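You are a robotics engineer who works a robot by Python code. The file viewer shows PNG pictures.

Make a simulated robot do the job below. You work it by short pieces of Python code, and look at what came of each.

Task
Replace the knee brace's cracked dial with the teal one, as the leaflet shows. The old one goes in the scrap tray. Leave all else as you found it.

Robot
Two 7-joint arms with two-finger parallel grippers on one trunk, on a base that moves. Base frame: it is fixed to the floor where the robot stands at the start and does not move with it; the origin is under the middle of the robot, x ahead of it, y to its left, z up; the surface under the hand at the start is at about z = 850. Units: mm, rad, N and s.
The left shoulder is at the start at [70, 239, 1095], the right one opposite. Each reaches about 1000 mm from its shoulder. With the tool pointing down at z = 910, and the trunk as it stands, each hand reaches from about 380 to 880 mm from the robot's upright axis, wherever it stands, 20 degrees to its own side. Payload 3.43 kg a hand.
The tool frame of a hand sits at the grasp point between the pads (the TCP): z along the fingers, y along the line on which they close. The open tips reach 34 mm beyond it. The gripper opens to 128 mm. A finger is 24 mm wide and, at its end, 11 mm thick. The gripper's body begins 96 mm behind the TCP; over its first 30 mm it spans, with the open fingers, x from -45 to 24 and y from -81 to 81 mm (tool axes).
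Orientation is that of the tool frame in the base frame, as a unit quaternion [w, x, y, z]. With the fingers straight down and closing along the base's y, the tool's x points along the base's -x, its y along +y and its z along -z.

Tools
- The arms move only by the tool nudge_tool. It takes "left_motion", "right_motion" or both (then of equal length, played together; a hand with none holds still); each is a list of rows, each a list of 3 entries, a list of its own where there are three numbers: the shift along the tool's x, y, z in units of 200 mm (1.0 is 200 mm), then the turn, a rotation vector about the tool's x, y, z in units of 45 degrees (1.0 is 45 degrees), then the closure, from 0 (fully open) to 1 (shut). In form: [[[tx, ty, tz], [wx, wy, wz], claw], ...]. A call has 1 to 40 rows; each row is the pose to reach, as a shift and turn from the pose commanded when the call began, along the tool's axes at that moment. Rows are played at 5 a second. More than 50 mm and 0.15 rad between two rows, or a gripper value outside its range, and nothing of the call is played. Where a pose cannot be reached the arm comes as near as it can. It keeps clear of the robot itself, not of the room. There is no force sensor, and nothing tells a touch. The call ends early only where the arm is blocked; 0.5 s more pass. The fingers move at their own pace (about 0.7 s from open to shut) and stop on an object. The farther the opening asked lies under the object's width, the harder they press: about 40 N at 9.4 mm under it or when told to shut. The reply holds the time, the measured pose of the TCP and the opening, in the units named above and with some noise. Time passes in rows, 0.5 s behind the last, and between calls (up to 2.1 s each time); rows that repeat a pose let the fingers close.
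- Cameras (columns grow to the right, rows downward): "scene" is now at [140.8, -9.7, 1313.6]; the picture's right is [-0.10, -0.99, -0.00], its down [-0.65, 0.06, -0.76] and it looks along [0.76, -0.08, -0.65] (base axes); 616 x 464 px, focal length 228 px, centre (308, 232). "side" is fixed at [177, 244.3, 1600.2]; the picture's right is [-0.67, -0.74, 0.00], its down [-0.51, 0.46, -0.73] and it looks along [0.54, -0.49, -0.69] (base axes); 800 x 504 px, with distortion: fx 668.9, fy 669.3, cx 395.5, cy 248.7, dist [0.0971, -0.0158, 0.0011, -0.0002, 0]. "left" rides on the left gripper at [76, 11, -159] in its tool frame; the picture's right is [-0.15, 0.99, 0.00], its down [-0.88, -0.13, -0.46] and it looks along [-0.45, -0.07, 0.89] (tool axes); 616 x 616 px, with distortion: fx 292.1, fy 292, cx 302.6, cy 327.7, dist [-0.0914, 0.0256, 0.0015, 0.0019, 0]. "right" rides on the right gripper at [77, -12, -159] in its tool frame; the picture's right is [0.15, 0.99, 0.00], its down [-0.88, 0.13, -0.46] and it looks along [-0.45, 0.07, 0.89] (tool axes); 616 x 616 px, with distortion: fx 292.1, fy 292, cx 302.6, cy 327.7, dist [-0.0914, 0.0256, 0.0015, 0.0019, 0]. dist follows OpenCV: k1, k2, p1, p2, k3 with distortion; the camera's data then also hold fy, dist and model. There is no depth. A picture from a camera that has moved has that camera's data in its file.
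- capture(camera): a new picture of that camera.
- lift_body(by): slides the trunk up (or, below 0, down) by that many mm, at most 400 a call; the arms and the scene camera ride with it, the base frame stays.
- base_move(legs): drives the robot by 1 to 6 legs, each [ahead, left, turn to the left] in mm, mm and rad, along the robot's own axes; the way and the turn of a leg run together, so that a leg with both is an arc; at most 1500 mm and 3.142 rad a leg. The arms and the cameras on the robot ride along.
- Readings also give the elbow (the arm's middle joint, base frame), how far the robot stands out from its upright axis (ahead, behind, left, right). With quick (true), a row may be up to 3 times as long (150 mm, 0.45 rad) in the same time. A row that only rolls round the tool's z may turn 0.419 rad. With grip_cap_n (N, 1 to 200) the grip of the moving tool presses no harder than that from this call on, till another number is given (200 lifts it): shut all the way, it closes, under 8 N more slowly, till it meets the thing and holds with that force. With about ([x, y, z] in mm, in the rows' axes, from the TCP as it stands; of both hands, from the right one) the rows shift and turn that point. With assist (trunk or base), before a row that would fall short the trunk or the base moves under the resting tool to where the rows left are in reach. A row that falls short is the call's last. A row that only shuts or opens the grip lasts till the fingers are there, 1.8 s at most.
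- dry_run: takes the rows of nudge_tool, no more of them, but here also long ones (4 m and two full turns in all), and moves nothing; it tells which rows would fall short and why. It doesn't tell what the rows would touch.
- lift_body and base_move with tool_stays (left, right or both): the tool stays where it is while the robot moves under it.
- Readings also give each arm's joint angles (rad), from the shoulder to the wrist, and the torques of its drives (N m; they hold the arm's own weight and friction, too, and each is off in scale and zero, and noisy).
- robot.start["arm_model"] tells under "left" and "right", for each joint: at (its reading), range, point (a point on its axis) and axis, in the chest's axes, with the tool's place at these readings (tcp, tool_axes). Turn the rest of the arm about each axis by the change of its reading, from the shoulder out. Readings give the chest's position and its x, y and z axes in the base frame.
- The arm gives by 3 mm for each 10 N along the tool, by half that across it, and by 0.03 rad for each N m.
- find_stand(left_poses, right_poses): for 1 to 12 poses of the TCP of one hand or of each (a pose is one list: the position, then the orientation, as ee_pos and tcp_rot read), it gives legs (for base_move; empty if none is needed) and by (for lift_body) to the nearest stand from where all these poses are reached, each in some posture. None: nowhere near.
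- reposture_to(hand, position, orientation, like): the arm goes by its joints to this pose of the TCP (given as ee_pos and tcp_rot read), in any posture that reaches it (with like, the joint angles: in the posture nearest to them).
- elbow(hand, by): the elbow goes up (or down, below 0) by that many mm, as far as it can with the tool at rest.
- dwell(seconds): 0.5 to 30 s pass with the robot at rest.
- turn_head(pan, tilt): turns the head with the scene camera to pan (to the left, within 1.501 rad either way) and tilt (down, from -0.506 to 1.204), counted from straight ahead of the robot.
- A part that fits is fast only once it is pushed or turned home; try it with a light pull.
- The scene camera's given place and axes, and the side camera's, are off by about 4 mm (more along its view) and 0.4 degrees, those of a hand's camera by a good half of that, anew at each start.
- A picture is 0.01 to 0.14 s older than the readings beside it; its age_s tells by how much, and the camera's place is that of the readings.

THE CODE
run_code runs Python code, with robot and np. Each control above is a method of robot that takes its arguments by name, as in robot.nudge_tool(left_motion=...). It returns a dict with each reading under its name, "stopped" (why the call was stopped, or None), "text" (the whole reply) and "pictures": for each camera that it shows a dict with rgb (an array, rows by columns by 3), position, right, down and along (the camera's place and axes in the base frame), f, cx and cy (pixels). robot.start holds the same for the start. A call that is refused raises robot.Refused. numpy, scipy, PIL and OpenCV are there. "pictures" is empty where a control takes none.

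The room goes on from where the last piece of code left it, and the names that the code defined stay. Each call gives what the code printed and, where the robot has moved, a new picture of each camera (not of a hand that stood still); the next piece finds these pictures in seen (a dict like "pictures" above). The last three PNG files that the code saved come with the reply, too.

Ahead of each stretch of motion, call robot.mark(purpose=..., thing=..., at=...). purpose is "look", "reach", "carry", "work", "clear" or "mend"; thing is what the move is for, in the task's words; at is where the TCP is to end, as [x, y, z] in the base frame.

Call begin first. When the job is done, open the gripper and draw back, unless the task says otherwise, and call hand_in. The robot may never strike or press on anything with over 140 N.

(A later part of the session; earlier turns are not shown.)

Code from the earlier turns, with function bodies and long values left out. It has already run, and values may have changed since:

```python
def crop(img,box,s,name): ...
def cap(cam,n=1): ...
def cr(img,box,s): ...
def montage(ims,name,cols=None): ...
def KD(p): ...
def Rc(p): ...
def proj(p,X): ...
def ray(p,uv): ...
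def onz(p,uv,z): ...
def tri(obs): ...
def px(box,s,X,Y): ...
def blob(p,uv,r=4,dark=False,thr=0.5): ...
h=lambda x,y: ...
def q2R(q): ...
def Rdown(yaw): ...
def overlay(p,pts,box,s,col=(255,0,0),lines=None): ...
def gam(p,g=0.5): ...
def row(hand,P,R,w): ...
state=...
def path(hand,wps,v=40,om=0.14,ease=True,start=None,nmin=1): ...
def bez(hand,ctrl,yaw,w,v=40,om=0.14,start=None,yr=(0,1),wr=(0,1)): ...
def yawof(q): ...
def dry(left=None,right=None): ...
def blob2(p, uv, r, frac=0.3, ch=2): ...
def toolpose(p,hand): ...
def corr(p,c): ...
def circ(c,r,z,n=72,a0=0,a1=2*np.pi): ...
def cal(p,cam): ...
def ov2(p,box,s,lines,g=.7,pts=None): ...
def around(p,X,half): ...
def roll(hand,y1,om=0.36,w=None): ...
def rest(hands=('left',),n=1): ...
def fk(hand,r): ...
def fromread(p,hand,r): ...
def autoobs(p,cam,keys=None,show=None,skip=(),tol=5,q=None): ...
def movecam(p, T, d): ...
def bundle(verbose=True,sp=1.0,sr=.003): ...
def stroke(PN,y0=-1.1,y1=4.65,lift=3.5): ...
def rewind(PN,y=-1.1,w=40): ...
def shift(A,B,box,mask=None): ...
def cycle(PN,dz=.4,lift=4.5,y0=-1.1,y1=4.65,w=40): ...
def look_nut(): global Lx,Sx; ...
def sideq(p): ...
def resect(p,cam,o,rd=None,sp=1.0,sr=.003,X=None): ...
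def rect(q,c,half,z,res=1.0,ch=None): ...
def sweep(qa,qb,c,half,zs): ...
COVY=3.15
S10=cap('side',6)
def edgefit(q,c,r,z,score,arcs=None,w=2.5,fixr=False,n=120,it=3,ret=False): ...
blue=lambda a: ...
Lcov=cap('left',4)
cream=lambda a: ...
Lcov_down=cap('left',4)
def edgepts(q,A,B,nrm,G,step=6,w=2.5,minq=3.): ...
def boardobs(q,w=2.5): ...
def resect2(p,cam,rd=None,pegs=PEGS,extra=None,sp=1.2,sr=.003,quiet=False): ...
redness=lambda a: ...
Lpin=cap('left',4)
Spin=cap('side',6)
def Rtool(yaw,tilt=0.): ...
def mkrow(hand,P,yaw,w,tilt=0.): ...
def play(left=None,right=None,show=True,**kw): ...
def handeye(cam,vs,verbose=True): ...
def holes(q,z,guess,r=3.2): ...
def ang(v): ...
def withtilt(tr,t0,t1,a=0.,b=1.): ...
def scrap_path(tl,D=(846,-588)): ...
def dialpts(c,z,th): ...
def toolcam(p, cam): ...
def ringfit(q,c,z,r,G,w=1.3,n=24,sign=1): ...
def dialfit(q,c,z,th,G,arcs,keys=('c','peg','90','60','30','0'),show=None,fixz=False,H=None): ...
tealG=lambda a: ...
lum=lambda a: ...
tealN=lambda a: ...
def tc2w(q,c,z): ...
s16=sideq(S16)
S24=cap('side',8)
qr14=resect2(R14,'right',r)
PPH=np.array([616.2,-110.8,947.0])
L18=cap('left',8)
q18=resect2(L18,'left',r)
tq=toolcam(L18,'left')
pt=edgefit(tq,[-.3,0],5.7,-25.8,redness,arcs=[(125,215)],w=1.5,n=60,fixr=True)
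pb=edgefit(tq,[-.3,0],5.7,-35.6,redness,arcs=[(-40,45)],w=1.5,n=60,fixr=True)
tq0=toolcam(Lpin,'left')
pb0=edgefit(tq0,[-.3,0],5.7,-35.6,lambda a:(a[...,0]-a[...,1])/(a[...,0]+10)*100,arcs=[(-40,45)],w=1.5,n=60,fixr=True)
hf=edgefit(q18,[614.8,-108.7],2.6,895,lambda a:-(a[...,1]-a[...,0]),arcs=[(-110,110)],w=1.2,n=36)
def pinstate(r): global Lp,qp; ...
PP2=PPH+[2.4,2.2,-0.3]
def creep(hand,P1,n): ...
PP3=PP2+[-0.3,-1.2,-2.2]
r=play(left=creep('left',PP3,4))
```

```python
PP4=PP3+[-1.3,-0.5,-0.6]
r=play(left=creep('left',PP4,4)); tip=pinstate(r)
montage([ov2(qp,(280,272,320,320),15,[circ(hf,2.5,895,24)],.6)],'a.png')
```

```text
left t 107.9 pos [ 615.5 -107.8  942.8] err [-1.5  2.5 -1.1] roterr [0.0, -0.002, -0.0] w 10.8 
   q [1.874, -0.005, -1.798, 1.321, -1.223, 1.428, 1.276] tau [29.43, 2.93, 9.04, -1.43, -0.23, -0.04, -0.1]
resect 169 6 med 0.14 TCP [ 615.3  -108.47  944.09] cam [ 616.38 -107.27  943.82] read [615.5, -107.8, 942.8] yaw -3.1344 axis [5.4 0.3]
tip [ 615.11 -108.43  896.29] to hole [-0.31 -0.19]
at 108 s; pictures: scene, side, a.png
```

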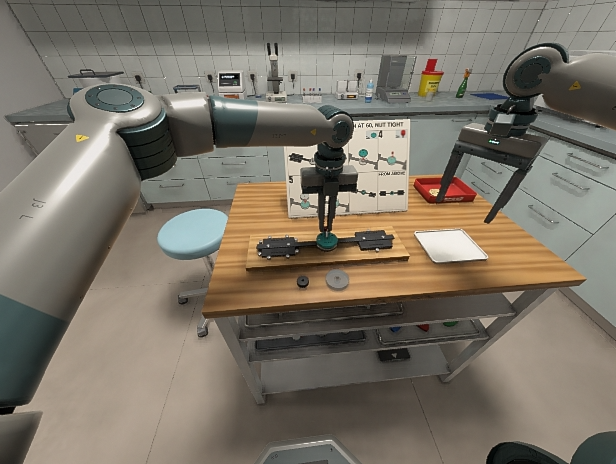

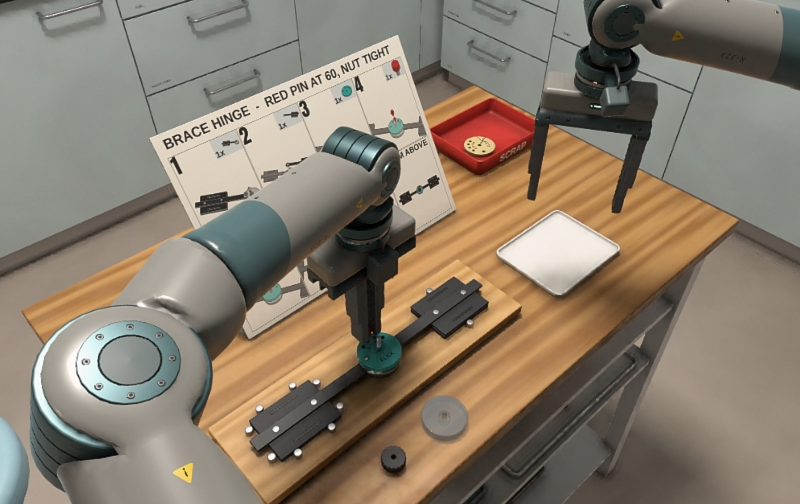

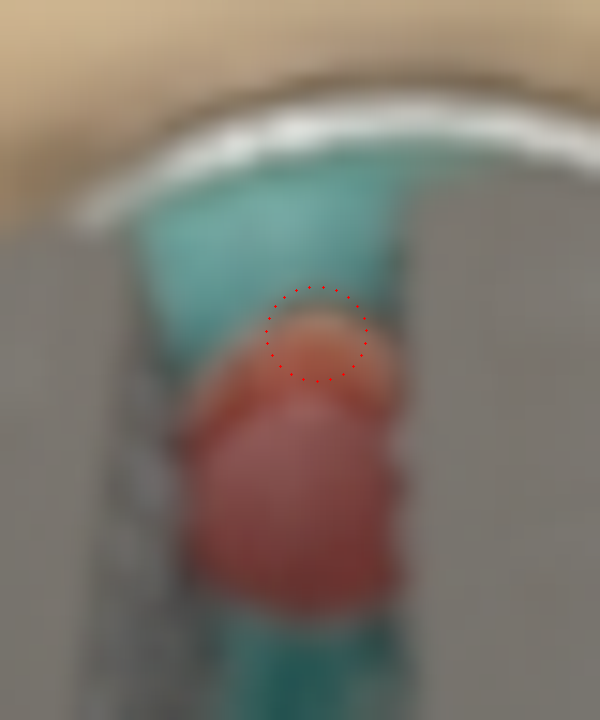

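```python
robot.mark(purpose='work',thing='red pin',at=[615,-108.6,939])
PP5=PP4+[-0.4,-0.15,-5]
tr=[(PP4+[-.4,-.15,-.8],COVY,0)]+[(PP4+[-.4,-.15,-z],COVY,0) for z in (1.7,2.7,3.8,5)]
r=play(left=tr); tip=pinstate(r); Sx=cap('side',6)
print(edgefit(toolcam(Lp,'left'),[-.3,0],5.7,-25.8,redness,arcs=[(125,215)],w=1.5,n=60,fixr=True))
montage([ov2(qp,(270,272,330,330),11,[circ(hf,2.5,895,24)],.6),cr(gam(Sx,.6)['rgb'],(335,295,425,385),7)],'a.png')
```

```text
left t 109.3 pos [ 616.3 -107.6  939.3] err [-0.3   2.85  0.4 ] roterr [0.0, -0.002, -0.0] w 10.8 
   q [1.868, -0.005, -1.803, 1.325, -1.227, 1.422, 1.279] tau [28.43, 2.05, 8.19, -2.23, -0.14, -0.01, -0.03]
resect 165 4 med 0.14 TCP [ 614.95 -108.35  939.29] cam [ 615.69 -108.6   939.72] read [616.3, -107.6, 939.3] yaw -3.1344 axis [5.  0.4]
tip [ 614.74 -108.3   891.49] to hole [ 0.06 -0.32]
[-0.46 -0.05  5.7   0.04]
at 109 s; pictures: scene, left, side, a.png
```

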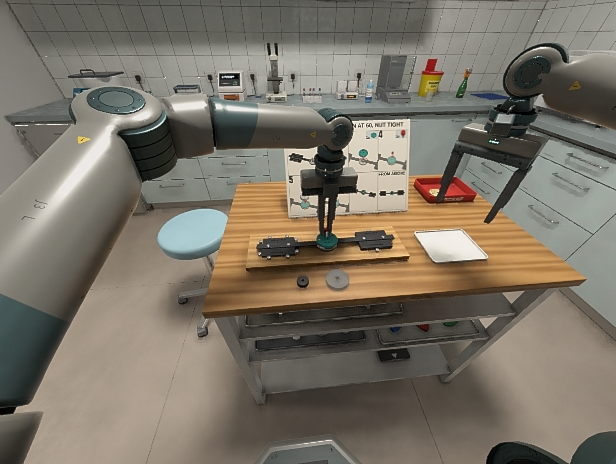

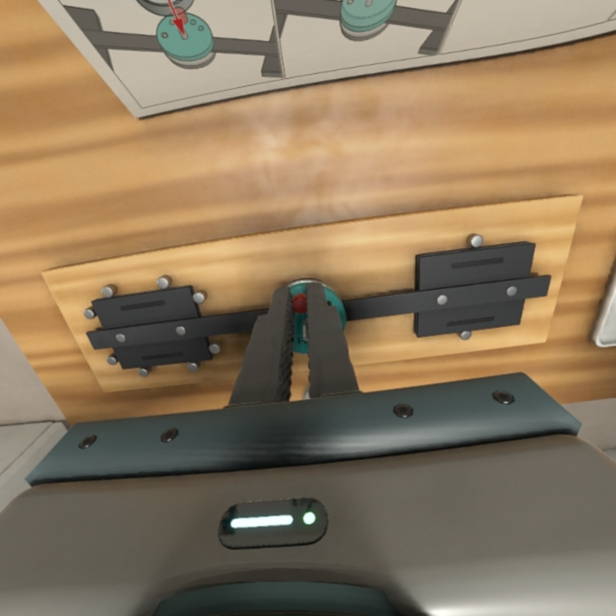

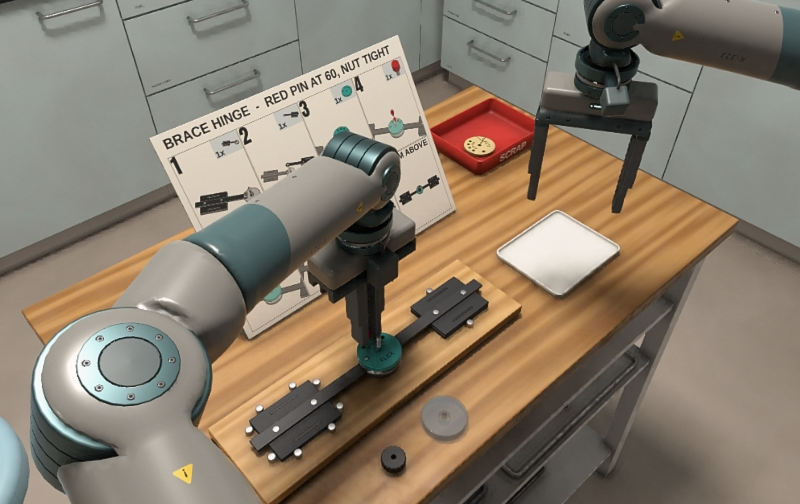

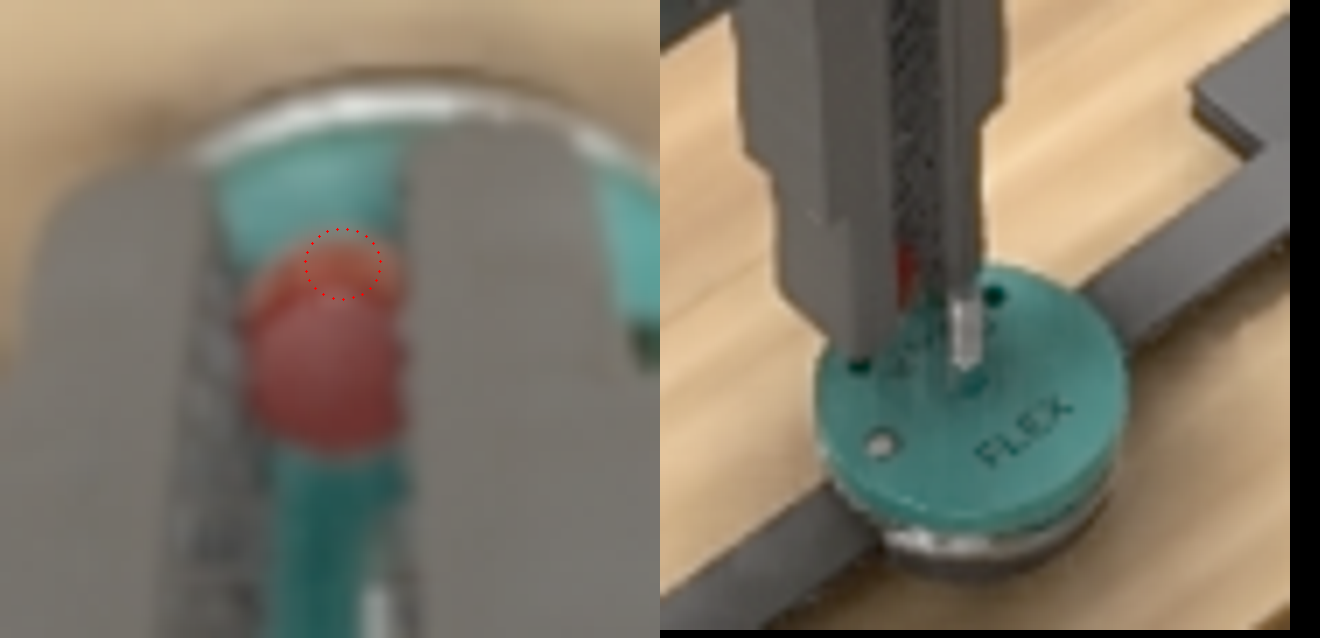

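```python
robot.mark(purpose='work',thing='red pin',at=[615,-108.6,930.7])
PP6=np.r_[PP5[:2],928.6]
r=play(left=creep('left',PP6,6)); tip=pinstate(r); Sx=cap('side',6)
print(edgefit(toolcam(Lp,'left'),[-.3,0],5.7,-25.8,redness,arcs=[(125,215)],w=1.5,n=60,fixr=True))
montage([cr(gam(Lp,.6)['rgb'],(255,270,345,360),7),cr(gam(Sx,.6)['rgb'],(335,305,425,395),7),cr(gam(Lpin,.6)['rgb'],(255,270,345,360),7),cr(gam(Spin,.6)['rgb'],(335,305,425,395),7)],'a.png',2)
```

```text
left t 110.6 pos [ 615.9 -108.6  930.3] err [-0.7   1.85  1.7 ] roterr [0.0, -0.002, -0.0] w 10.8 
   q [1.857, -0.007, -1.808, 1.33, -1.237, 1.41, 1.285] tau [26.31, 2.62, 7.4, -1.6, -0.06, -0.1, -0.03]
resect 161 7 med 0.11 TCP [ 614.53 -109.01  930.39] cam [ 616.69 -108.46  931.25] read [615.9, -108.6, 930.3] yaw -3.1344 axis [ 6.2 -0.1]
tip [ 614.38 -108.99  882.59] to hole [0.42 0.37]
[-0.55 -0.06  5.7   0.09]
at 111 s; pictures: scene, left, side, a.png
```

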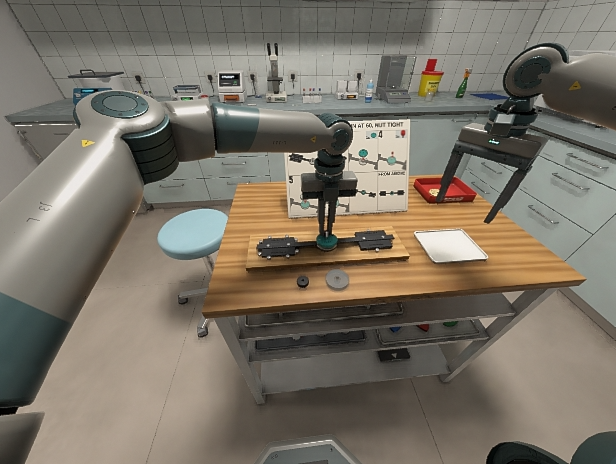

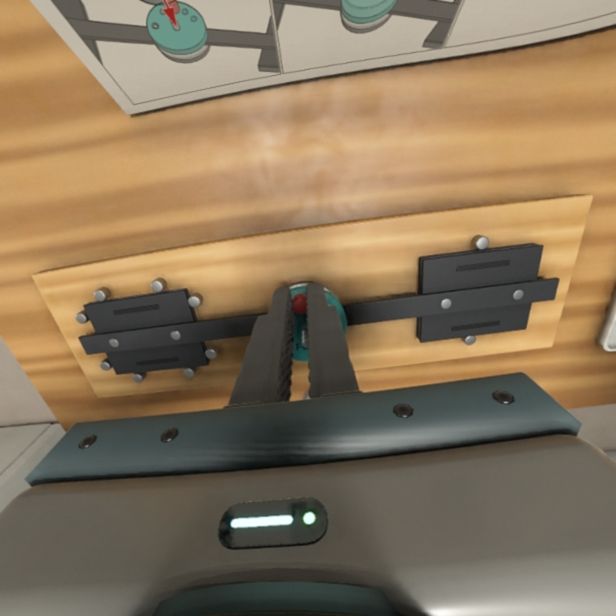

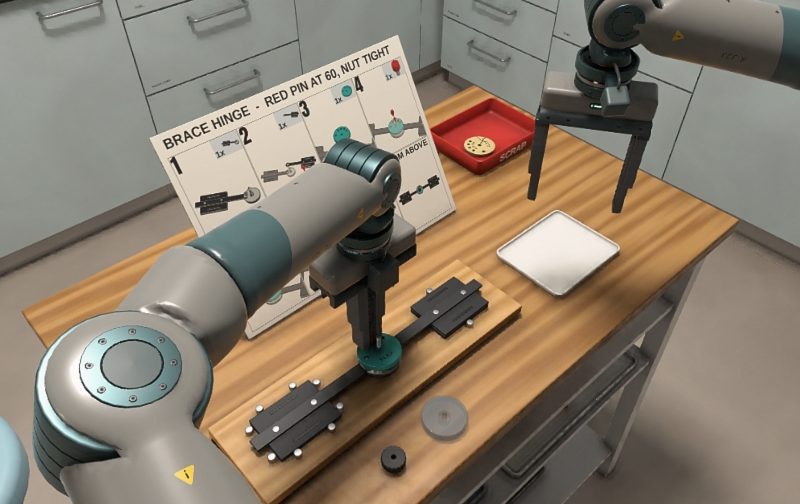

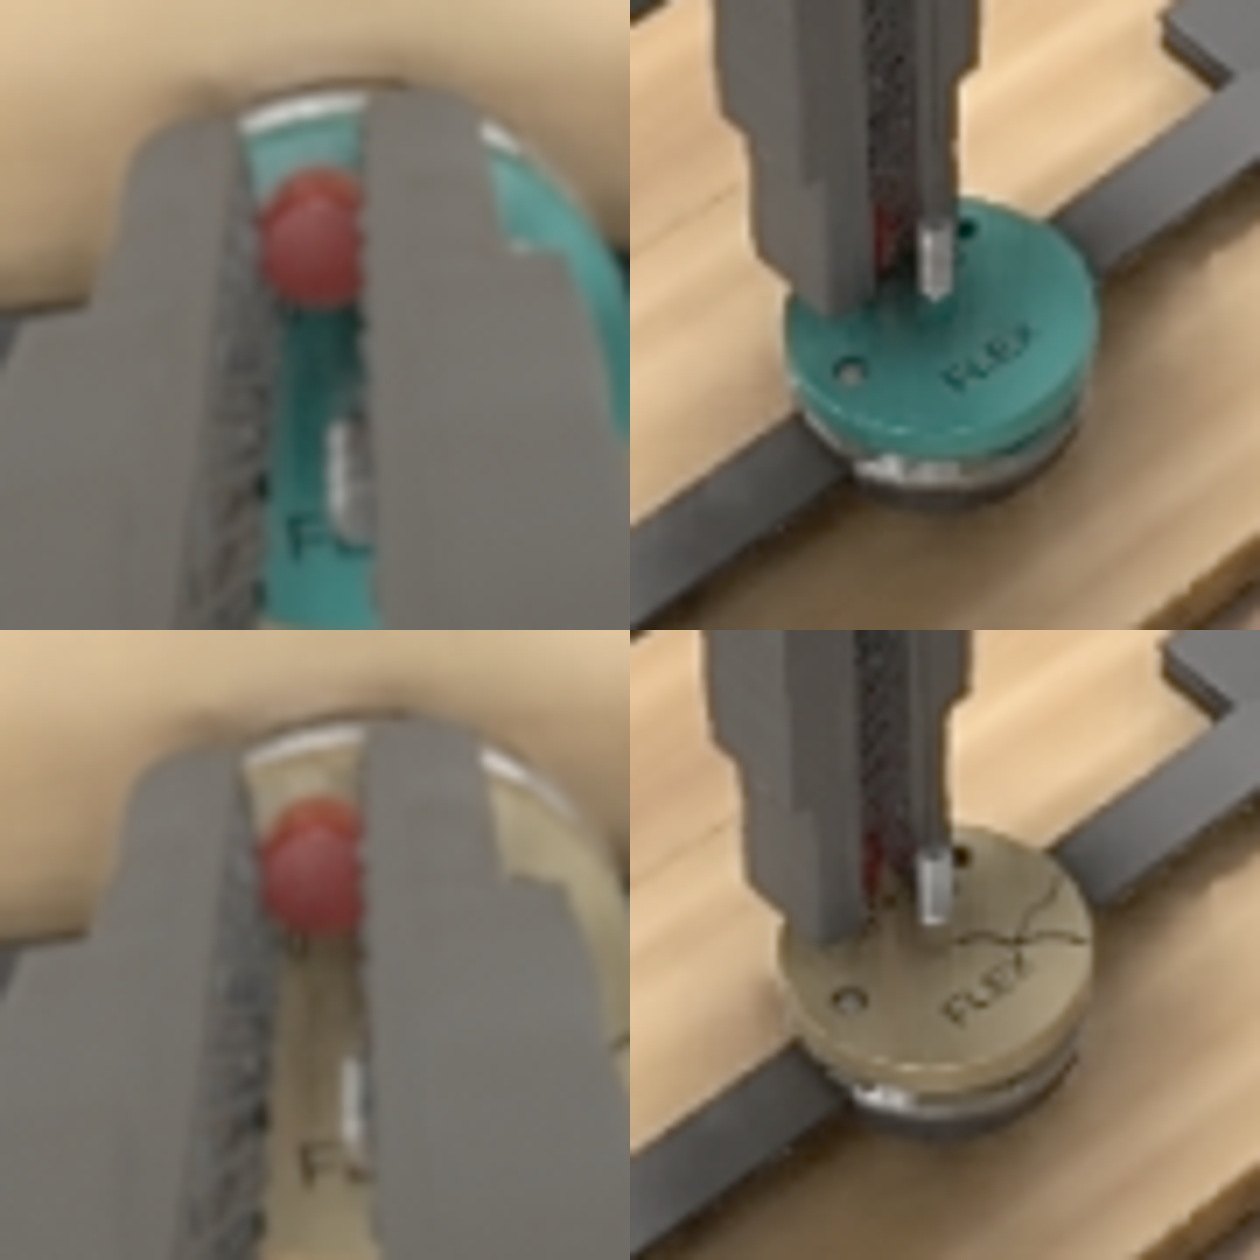

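```python
grey=lambda a:a[...,2]-a[...,0]
cv_=edgefit(qr14,[480,-120],29.6,862.2,grey); print('cover by right cam',cv_, edgefit(sideq(S24),[480,-120],29.6,862.2,grey,arcs=[(-100,40)]))
qcd=resect2(Lcov_down,'left',Lcov_down['rd']); cv2_=edgefit(qcd,[480,-120],29.6,862.2,grey,arcs=[(110,250)]); print(cv2_)
robot.mark(purpose='clear',thing='red pin',at=[615,-108.6,960])
P=PP6
r=play(left=[(P+[0,0,1],COVY,16),(P+[0,0,1.5],COVY,24)])
robot.mark(purpose='reach',thing='cover',at=[480.5,-119.8,897])
P=state['left']['P']; PC=np.array([482.0,-121.8,897.])
tr=[(P+[0,0,8],COVY,26),(P+[0,0,24],COVY,28)]
tr+=bez('left',[P+[0,0,75],[482,-121.8,1010],PC+[0,0,6]],COVY,76,v=34,start=tr[-1],wr=(.1,.5))+[(PC,COVY,76)]
print(np.array([np.r_[x[0],x[2]] for x in tr]))
r=play(left=tr)
L19=cap('left',8); L19['rd']=dict(r); S26=cap('side',6); q19=resect2(L19,'left',r)
print(edgefit(q19,[480,-120],29.6,862.2,grey,arcs=[(110,250)]))
montage([cr(gam(L19,.8)['rgb'],(150,0,330,200),5),cr(gam(S26,.6)['rgb'],(335,305,425,395),8)],'a.png')
```

```text
cover by right cam [ 482.13 -119.14   30.93    0.84] [ 480.34 -120.32   29.42    0.16]
resect 64 4 med 0.1 TCP [ 480.59 -120.67  885.62] cam [ 480.89 -120.71  886.35] read [480.1, -118.8, 884.6] yaw -3.1335 axis [-0.9 -0.3]
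[ 480.15 -119.98   29.3     0.09]
left t 111.5 pos [ 615.8 -108.7  929.2] err [-0.8   1.75 -0.9 ] roterr [0.002, -0.002, -0.0] w 24.7 
   q [1.855, -0.007, -1.81, 1.328, -1.237, 1.41, 1.285] tau [29.11, 3.26, 8.78, -2.35, -0.1, 0.13, -0.06]
[[ 616.6  -110.45  938.1    26.  ]
 [ 616.6  -110.45  954.1    28.  ]
 [ 611.5  -110.88  970.01   28.  ]
 [ 582.99 -113.28  987.     46.  ]
 [ 549.36 -116.12  987.81   66.  ]
 [ 517.92 -118.77  975.8    76.  ]
 [ 494.39 -120.75  951.77   76.  ]
 [ 483.22 -121.7   919.93   76.  ]
 [ 482.   -121.8   903.     76.  ]
 [ 482.   -121.8   897.     76.  ]]
left t 114.0 pos [ 481.4 -121.3  896.5] err [-0.6  0.5 -0.5] roterr [0.002, -0.002, -0.0] w 75.4 
   q [1.908, -0.002, -1.836, 1.761, -1.281, 1.26, 1.682] tau [25.07, 2.51, 9.01, -1.47, -0.14, -0.01, -0.16]
resect 68 4 med 0.09 TCP [ 480.61 -120.77  896.26] cam [ 480.6  -120.54  896.8 ] read [481.4, -121.3, 896.5] yaw -3.1344 axis [2.4 1.3]
[ 480.3  -120.03   29.42    0.1 ]
at 114 s; pictures: scene, left, side, a.png
```

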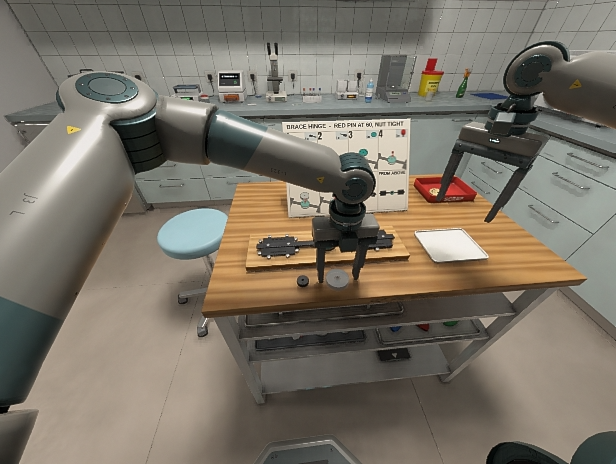

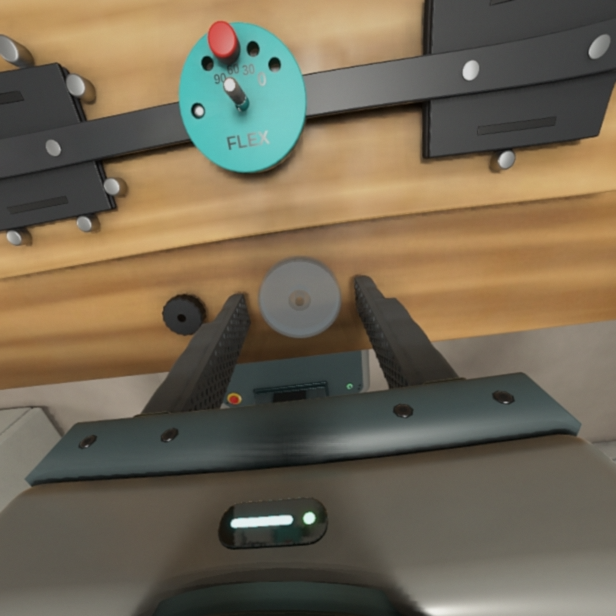

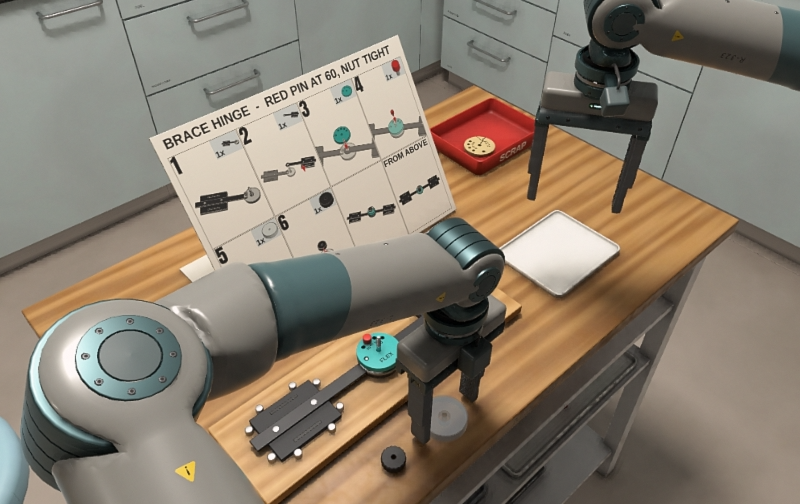

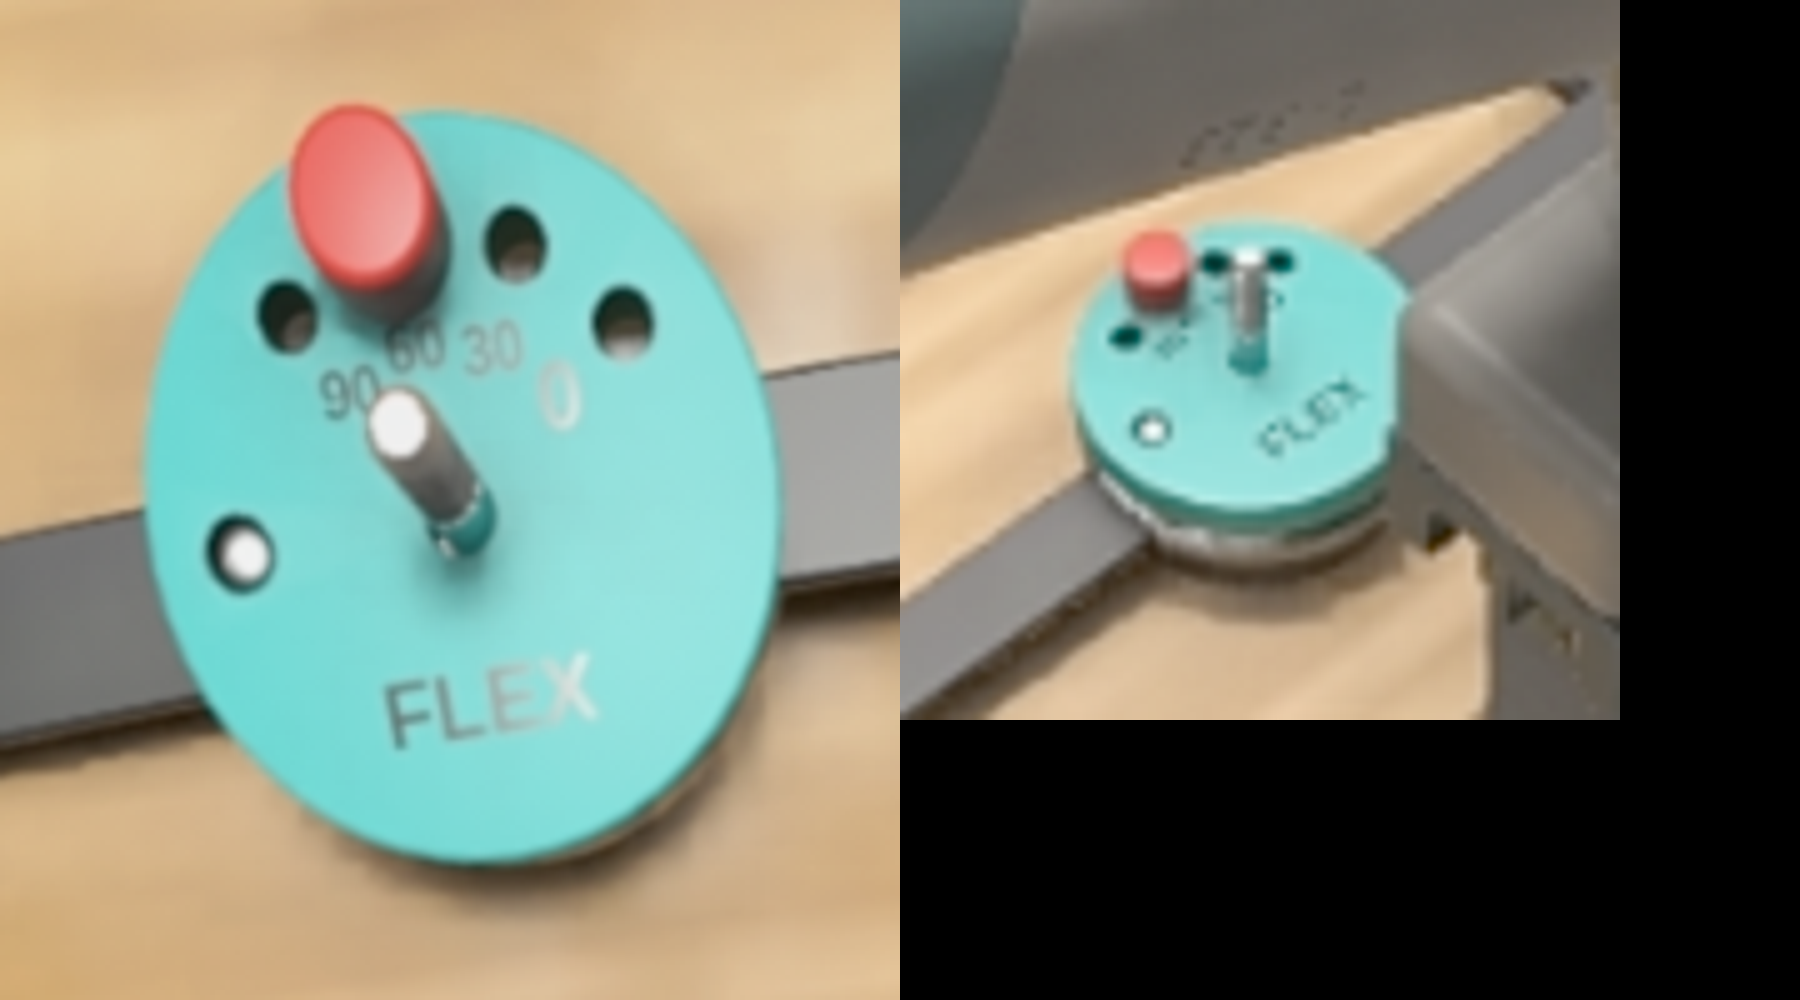

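```python
STUD=onz(q19,px((150,0),5,397,425),921.6)[0]; print('stud',STUD,'side',onz(s16,blob(S26,px((335,305),8,348,260),r=2.5),921.6),'pin',onz(q19,px((150,0),5,358,188),905.1))
robot.mark(purpose='reach',thing='cover',at=[480.3,-120,886])
PC2=np.array([481.7,-121.2,886.3])
r=play(left=[(PC2+[0,0,5],COVY,72),(PC2+[0,0,1.5],COVY,68),(PC2,COVY,66)])
r=play(left=[(PC2,COVY,0)],grip_cap_n=22)
Lc1=cap('left',4); Lc1['rd']=dict(r); qc1=resect2(Lc1,'left',r)
robot.mark(purpose='carry',thing='cover',at=[594,-110.4,963])
PCH=np.array([595.6,-112.2,963.0])
tr=[(PC2+[0,0,6],COVY,0)]
tr+=bez('left',[PC2+[0,0,110],[580,-113,1010],[595.6,-112.2,1000],PCH+[0,0,9]],COVY,0,v=32,start=tr[-1])+[(PCH+[0,0,z],COVY,0) for z in (4,1.5,0)]
print(np.array([x[0] for x in tr]))
r=play(left=tr)
L20=cap('left',8); L20['rd']=dict(r); S27=cap('side',6); q20=resect2(L20,'left',r)
cin=edgefit(toolcam(L20,'left'),[0,0],29.5,-23.8,grey,arcs=[(125,235)]); cin0=edgefit(toolcam(Lcov,'left'),[0,0],29.5,-23.8,grey,arcs=[(125,235)]); print('in hand',cin,'before',cin0)
montage([cr(gam(L20,.8)['rgb'],(245,235,355,355),7),cr(gam(S27,.6)['rgb'],(335,295,425,385),8)],'a.png')
```

```text
stud [ 593.43 -110.53  921.6 ] side [[ 593.37 -110.22  921.6 ]] pin [[ 614.28 -108.23  905.1 ]]
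left t 115.6 pos [ 480.  -121.   884.2] err [-1.7  0.2 -2.1] roterr [0.004, 0.0, -0.0] w 65.4 
   q [1.892, -0.007, -1.848, 1.759, -1.295, 1.251, 1.684] tau [25.09, 2.42, 8.8, -1.83, 0.0, 0.17, -0.09]
left t 116.5 pos [ 480.  -118.5  886.5] err [-1.7  2.7  0.2] roterr [0.002, 0.008, 0.002] w 58.4 
   q [1.89, -0.003, -1.847, 1.759, -1.295, 1.25, 1.682] tau [25.04, 3.27, 9.38, -2.06, -0.17, 0.01, -0.05]
resect 65 4 med 0.1 TCP [ 481.24 -120.31  885.63] cam [ 481.72 -120.58  885.6 ] read [480.0, -118.5, 886.5] yaw -3.1344 axis [-4.7  0. ]
[[ 481.7  -121.2   892.3 ]
 [ 482.37 -121.14  906.01]
 [ 488.23 -120.66  932.77]
 [ 500.76 -119.63  957.1 ]
 [ 519.56 -118.09  976.93]
 [ 543.14 -116.19  990.71]
 [ 569.75 -114.09  996.5 ]
 [ 593.16 -112.36  985.39]
 [ 595.6  -112.2   972.  ]
 [ 595.6  -112.2   967.  ]
 [ 595.6  -112.2   964.5 ]
 [ 595.6  -112.2   963.  ]]
left t 119.2 pos [ 595.7 -111.4  962.7] err [ 0.1  0.8 -0.3] roterr [-0.002, -0.0, 0.002] w 58.4 
   q [1.909, 0.003, -1.775, 1.379, -1.199, 1.443, 1.325] tau [27.03, 3.66, 9.2, -2.03, -0.17, -0.03, -0.13]
resect 162 9 med 0.1 TCP [ 594.78 -111.44  962.7 ] cam [ 594.71 -111.92  963.47] read [595.7, -111.4, 962.7] yaw -3.1351 axis [0.8 0.5]
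in hand [-0.95  0.15 29.48  0.06] before [ 0.07  0.03 29.62  0.05]
at 119 s; pictures: scene, left, side, a.png
```

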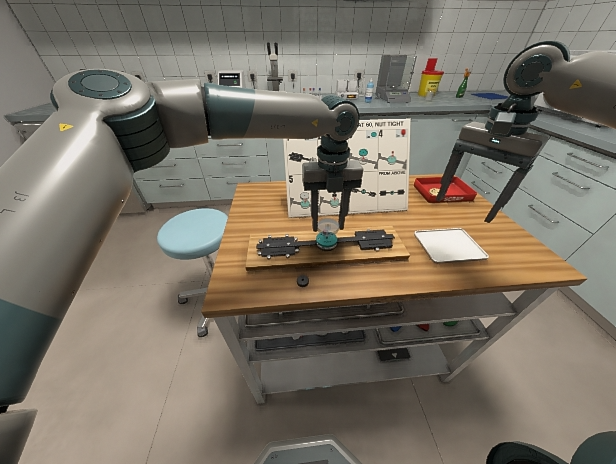

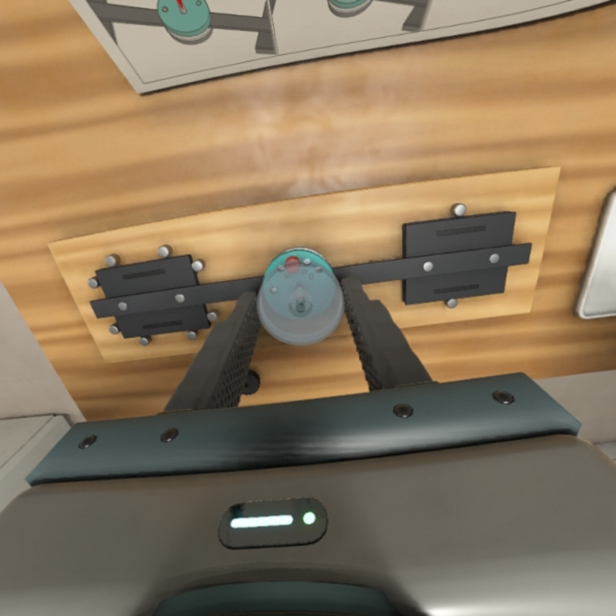

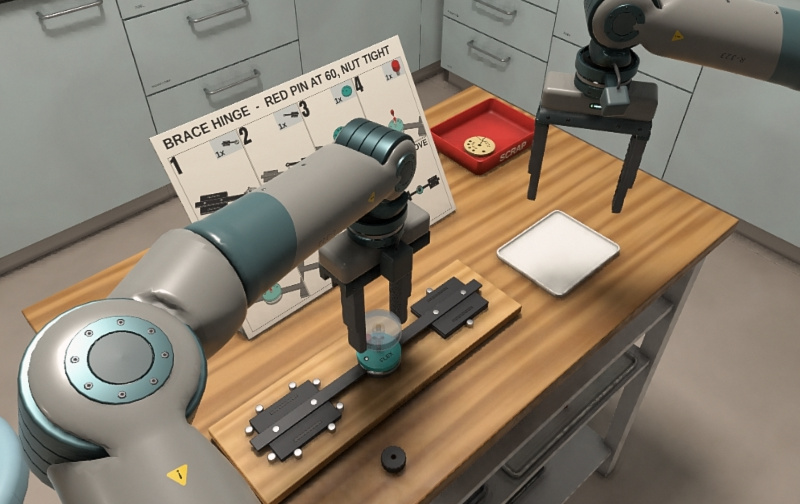

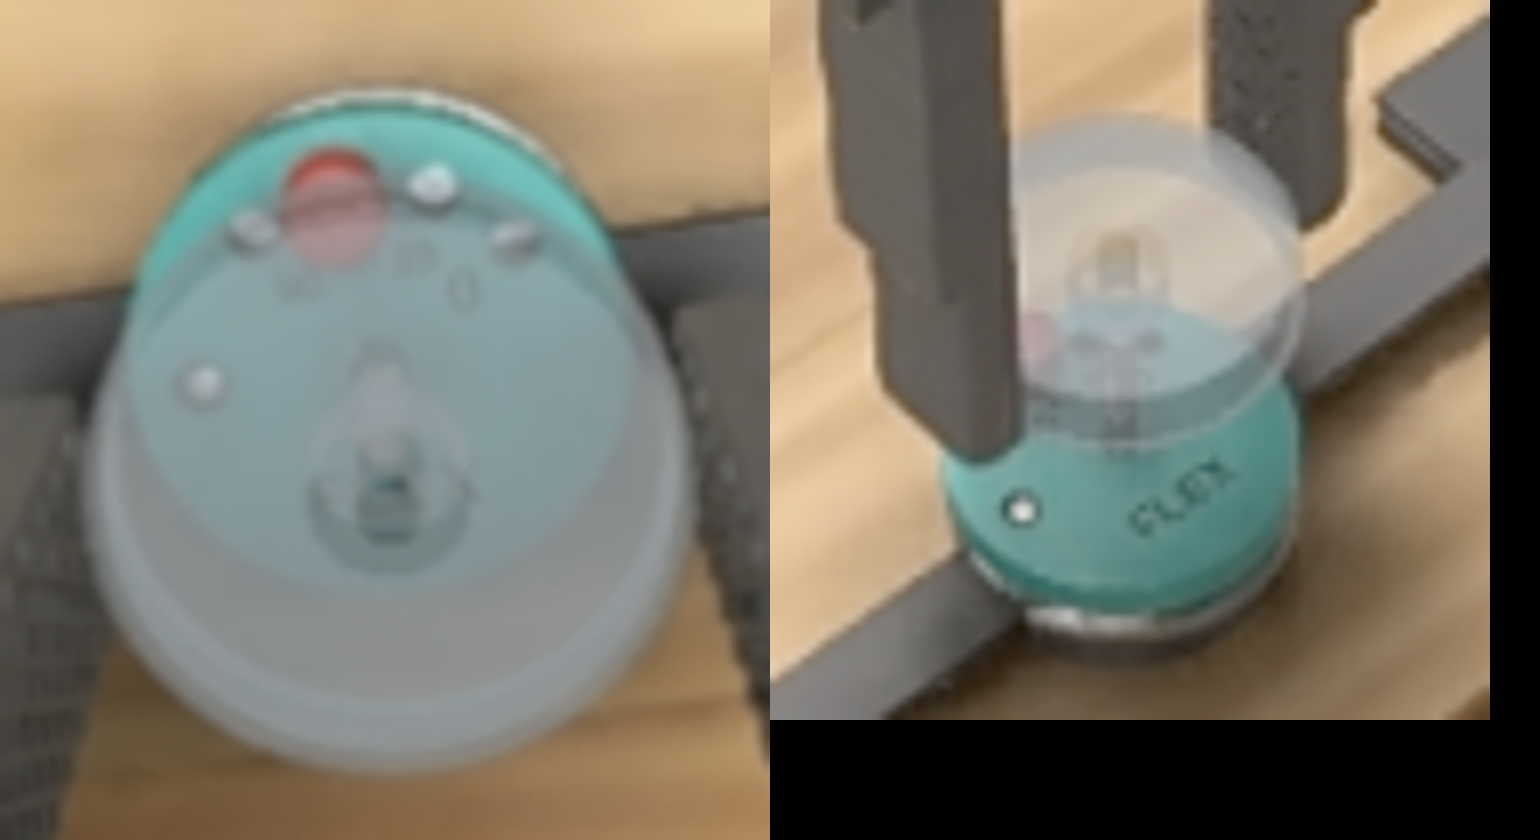

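```python
def covstate(r,c=(-.85,.1),z=-36.0):
    global Lp,qp
    Lp=cap('left',6); Lp['rd']=dict(r); qp=resect2(Lp,'left',r)
    tip=tc2w(qp,c,z); print('bottom',tip,'to stud',STUD[:2]-tip[:2]); return tip
STUD=np.array([593.45,-110.45,921.6])
r=play(left=creep('left',PCH+[-.4,.6,-3.2],4)); covstate(r)
```

```text
left t 120.4 pos [ 594.5 -109.6  960.7] err [-0.7  2.   0.9] roterr [-0.002, -0.0, 0.002] w 58.4 
   q [1.908, 0.007, -1.777, 1.388, -1.203, 1.438, 1.328] tau [27.96, 4.04, 8.71, -2.13, -0.24, -0.04, 0.05]
resect 164 8 med 0.11 TCP [ 594.16 -110.    960.05] cam [ 594.79 -110.51  960.89] read [594.5, -109.6, 960.7] yaw -3.1353 axis [0.5 0.4]
bottom [ 593.33 -109.89  924.05] to stud [ 0.12 -0.56]
at 120 s; pictures: scene, side
```

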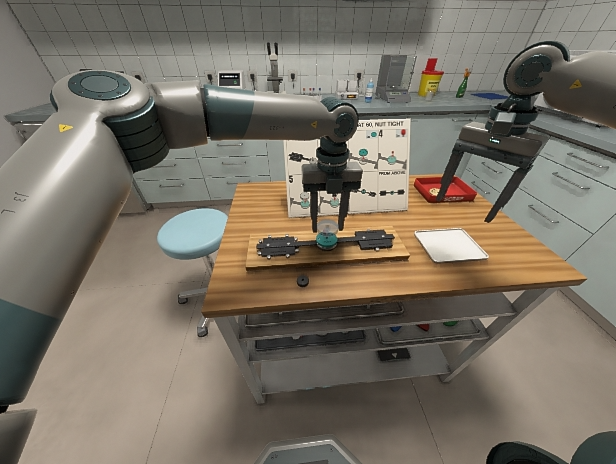

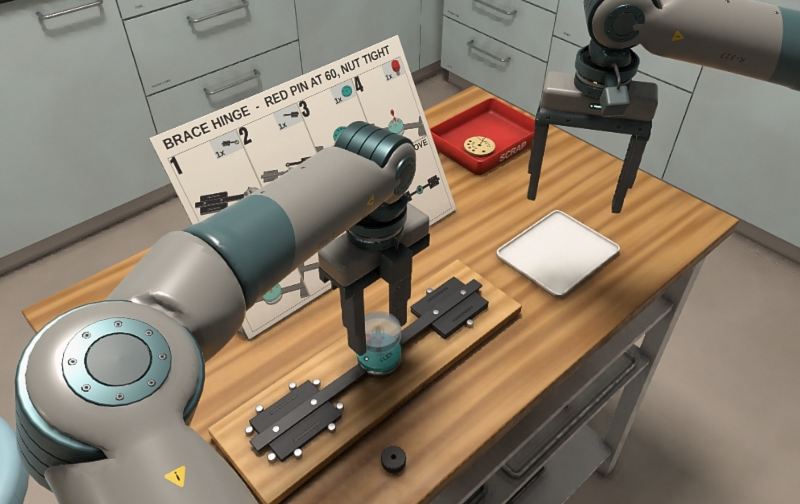

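```python
robot.mark(purpose='work',thing='cover',at=[594.3,-110.5,952])
P=state['left']['P']+[0.1,-.4,0]
r=play(left=[(P-[0,0,z],COVY,0) for z in (1,2.2,3.5,5,6.5,8)]); covstate(r); Sx=cap('side',6)
print(edgefit(toolcam(Lp,'left'),[0,0],29.5,-23.8,grey,arcs=[(125,235)]))
montage([cr(gam(Lp,.8)['rgb'],(245,235,355,355),7),cr(gam(Sx,.6)['rgb'],(335,295,425,385),8)],'a.png')
```

```text
left t 121.9 pos [ 595.2 -110.5  952.2] err [-0.1  1.5  0.4] roterr [-0.002, 0.002, 0.002] w 58.4 
   q [1.895, 0.005, -1.784, 1.389, -1.211, 1.428, 1.332] tau [27.64, 3.8, 9.07, -2.02, -0.22, 0.01, -0.09]
resect 162 8 med 0.12 TCP [ 594.6  -110.65  951.68] cam [ 595.25 -111.34  952.4 ] read [595.2, -110.5, 952.2] yaw -3.1355 axis [0.  0.7]
bottom [ 593.75 -110.52  915.68] to stud [-0.3   0.07]
[-0.98  0.17 29.56  0.1 ]
at 122 s; pictures: scene, left, side, a.png
```

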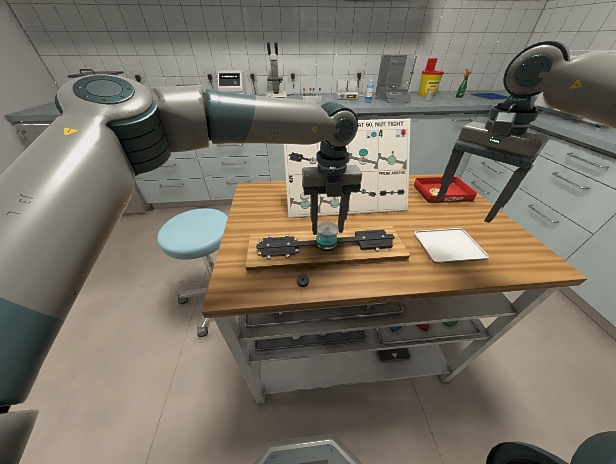

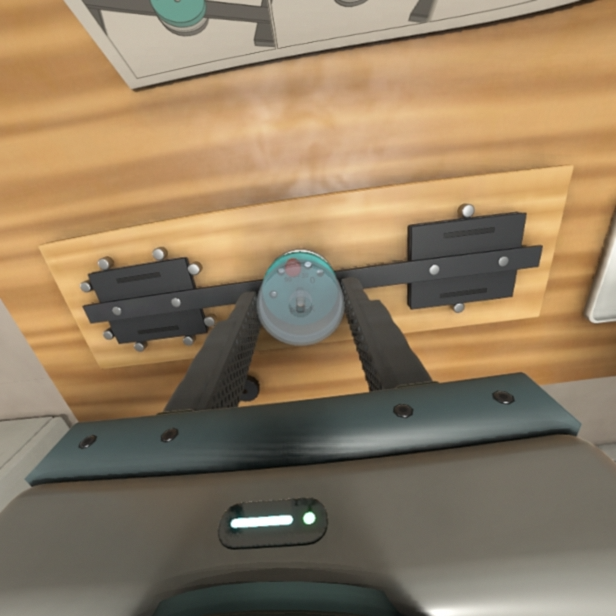

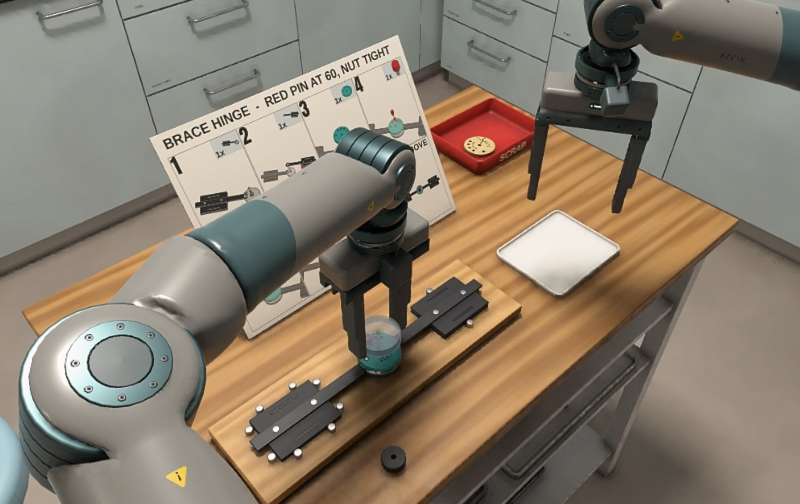

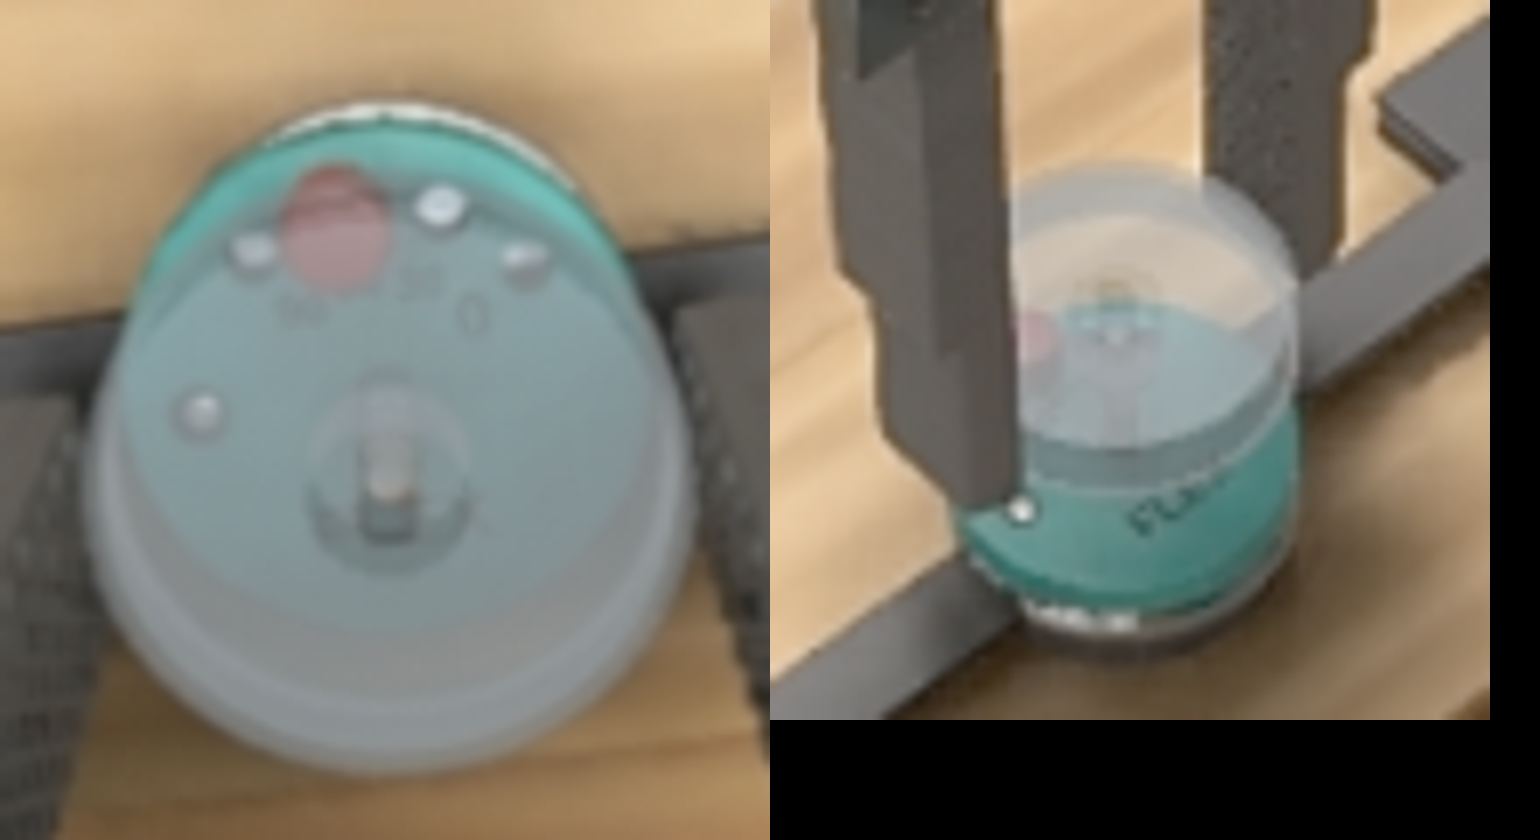

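```python
robot.mark(purpose='work',thing='cover',at=[594.3,-110.5,931])
B=np.r_[state['left']['P'][:2],0]
r=play(left=[(B+[0,0,z],COVY,0) for z in (948,944,941.5,939.5,938,936.5)]); covstate(r)
c=edgefit(toolcam(Lp,'left'),[0,0],29.5,-23.8,grey,arcs=[(125,235)]); print(c)
if qp['T'][2]<938 and abs((c[0]-c[2])+30.5)<.5:
    r=play(left=[(B+[0,0,z],COVY,0) for z in (934,932,930.3,929)]); covstate(r)
Sx=cap('side',6)
montage([cr(gam(Lp,.7)['rgb'],(245,245,355,355),6),cr(gam(Sx,.6)['rgb'],(335,305,425,395),7),cr(gam(Lcov,.7)['rgb'],(245,245,355,355),6),cr(gam(S10,.6)['rgb'],(335,305,425,395),7)],'a.png',2)
```

```text
left t 123.3 pos [ 594.7 -110.8  936.4] err [-0.6  1.2 -0.1] roterr [-0.002, -0.0, 0.002] w 58.4 
   q [1.878, 0.005, -1.796, 1.398, -1.229, 1.408, 1.339] tau [27.82, 3.71, 8.79, -1.7, -0.21, 0.01, -0.04]
resect 158 7 med 0.11 TCP [ 594.52 -110.65  936.56] cam [ 595.22 -110.57  936.55] read [594.7, -110.8, 936.4] yaw -3.1358 axis [0.7 0.8]
bottom [ 593.7  -110.53  900.56] to stud [-0.25  0.08]
[-0.89  0.11 29.61  0.1 ]
left t 124.5 pos [ 595.6 -111.1  930. ] err [0.3 0.9 1. ] roterr [-0.002, -0.0, 0.002] w 58.4 
   q [1.869, 0.005, -1.803, 1.401, -1.236, 1.401, 1.34] tau [26.51, 2.69, 8.3, -1.89, -0.19, 0.32, -0.17]
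resect 159 4 med 0.14 TCP [ 594.73 -110.16  929.96] cam [ 594.05 -111.16  930.82] read [595.6, -111.1, 930.0] yaw -3.1357 axis [0.8 1.8]
bottom [ 593.91 -110.    893.96] to stud [-0.46 -0.45]
at 124 s; pictures: scene, left, side, a.png
```

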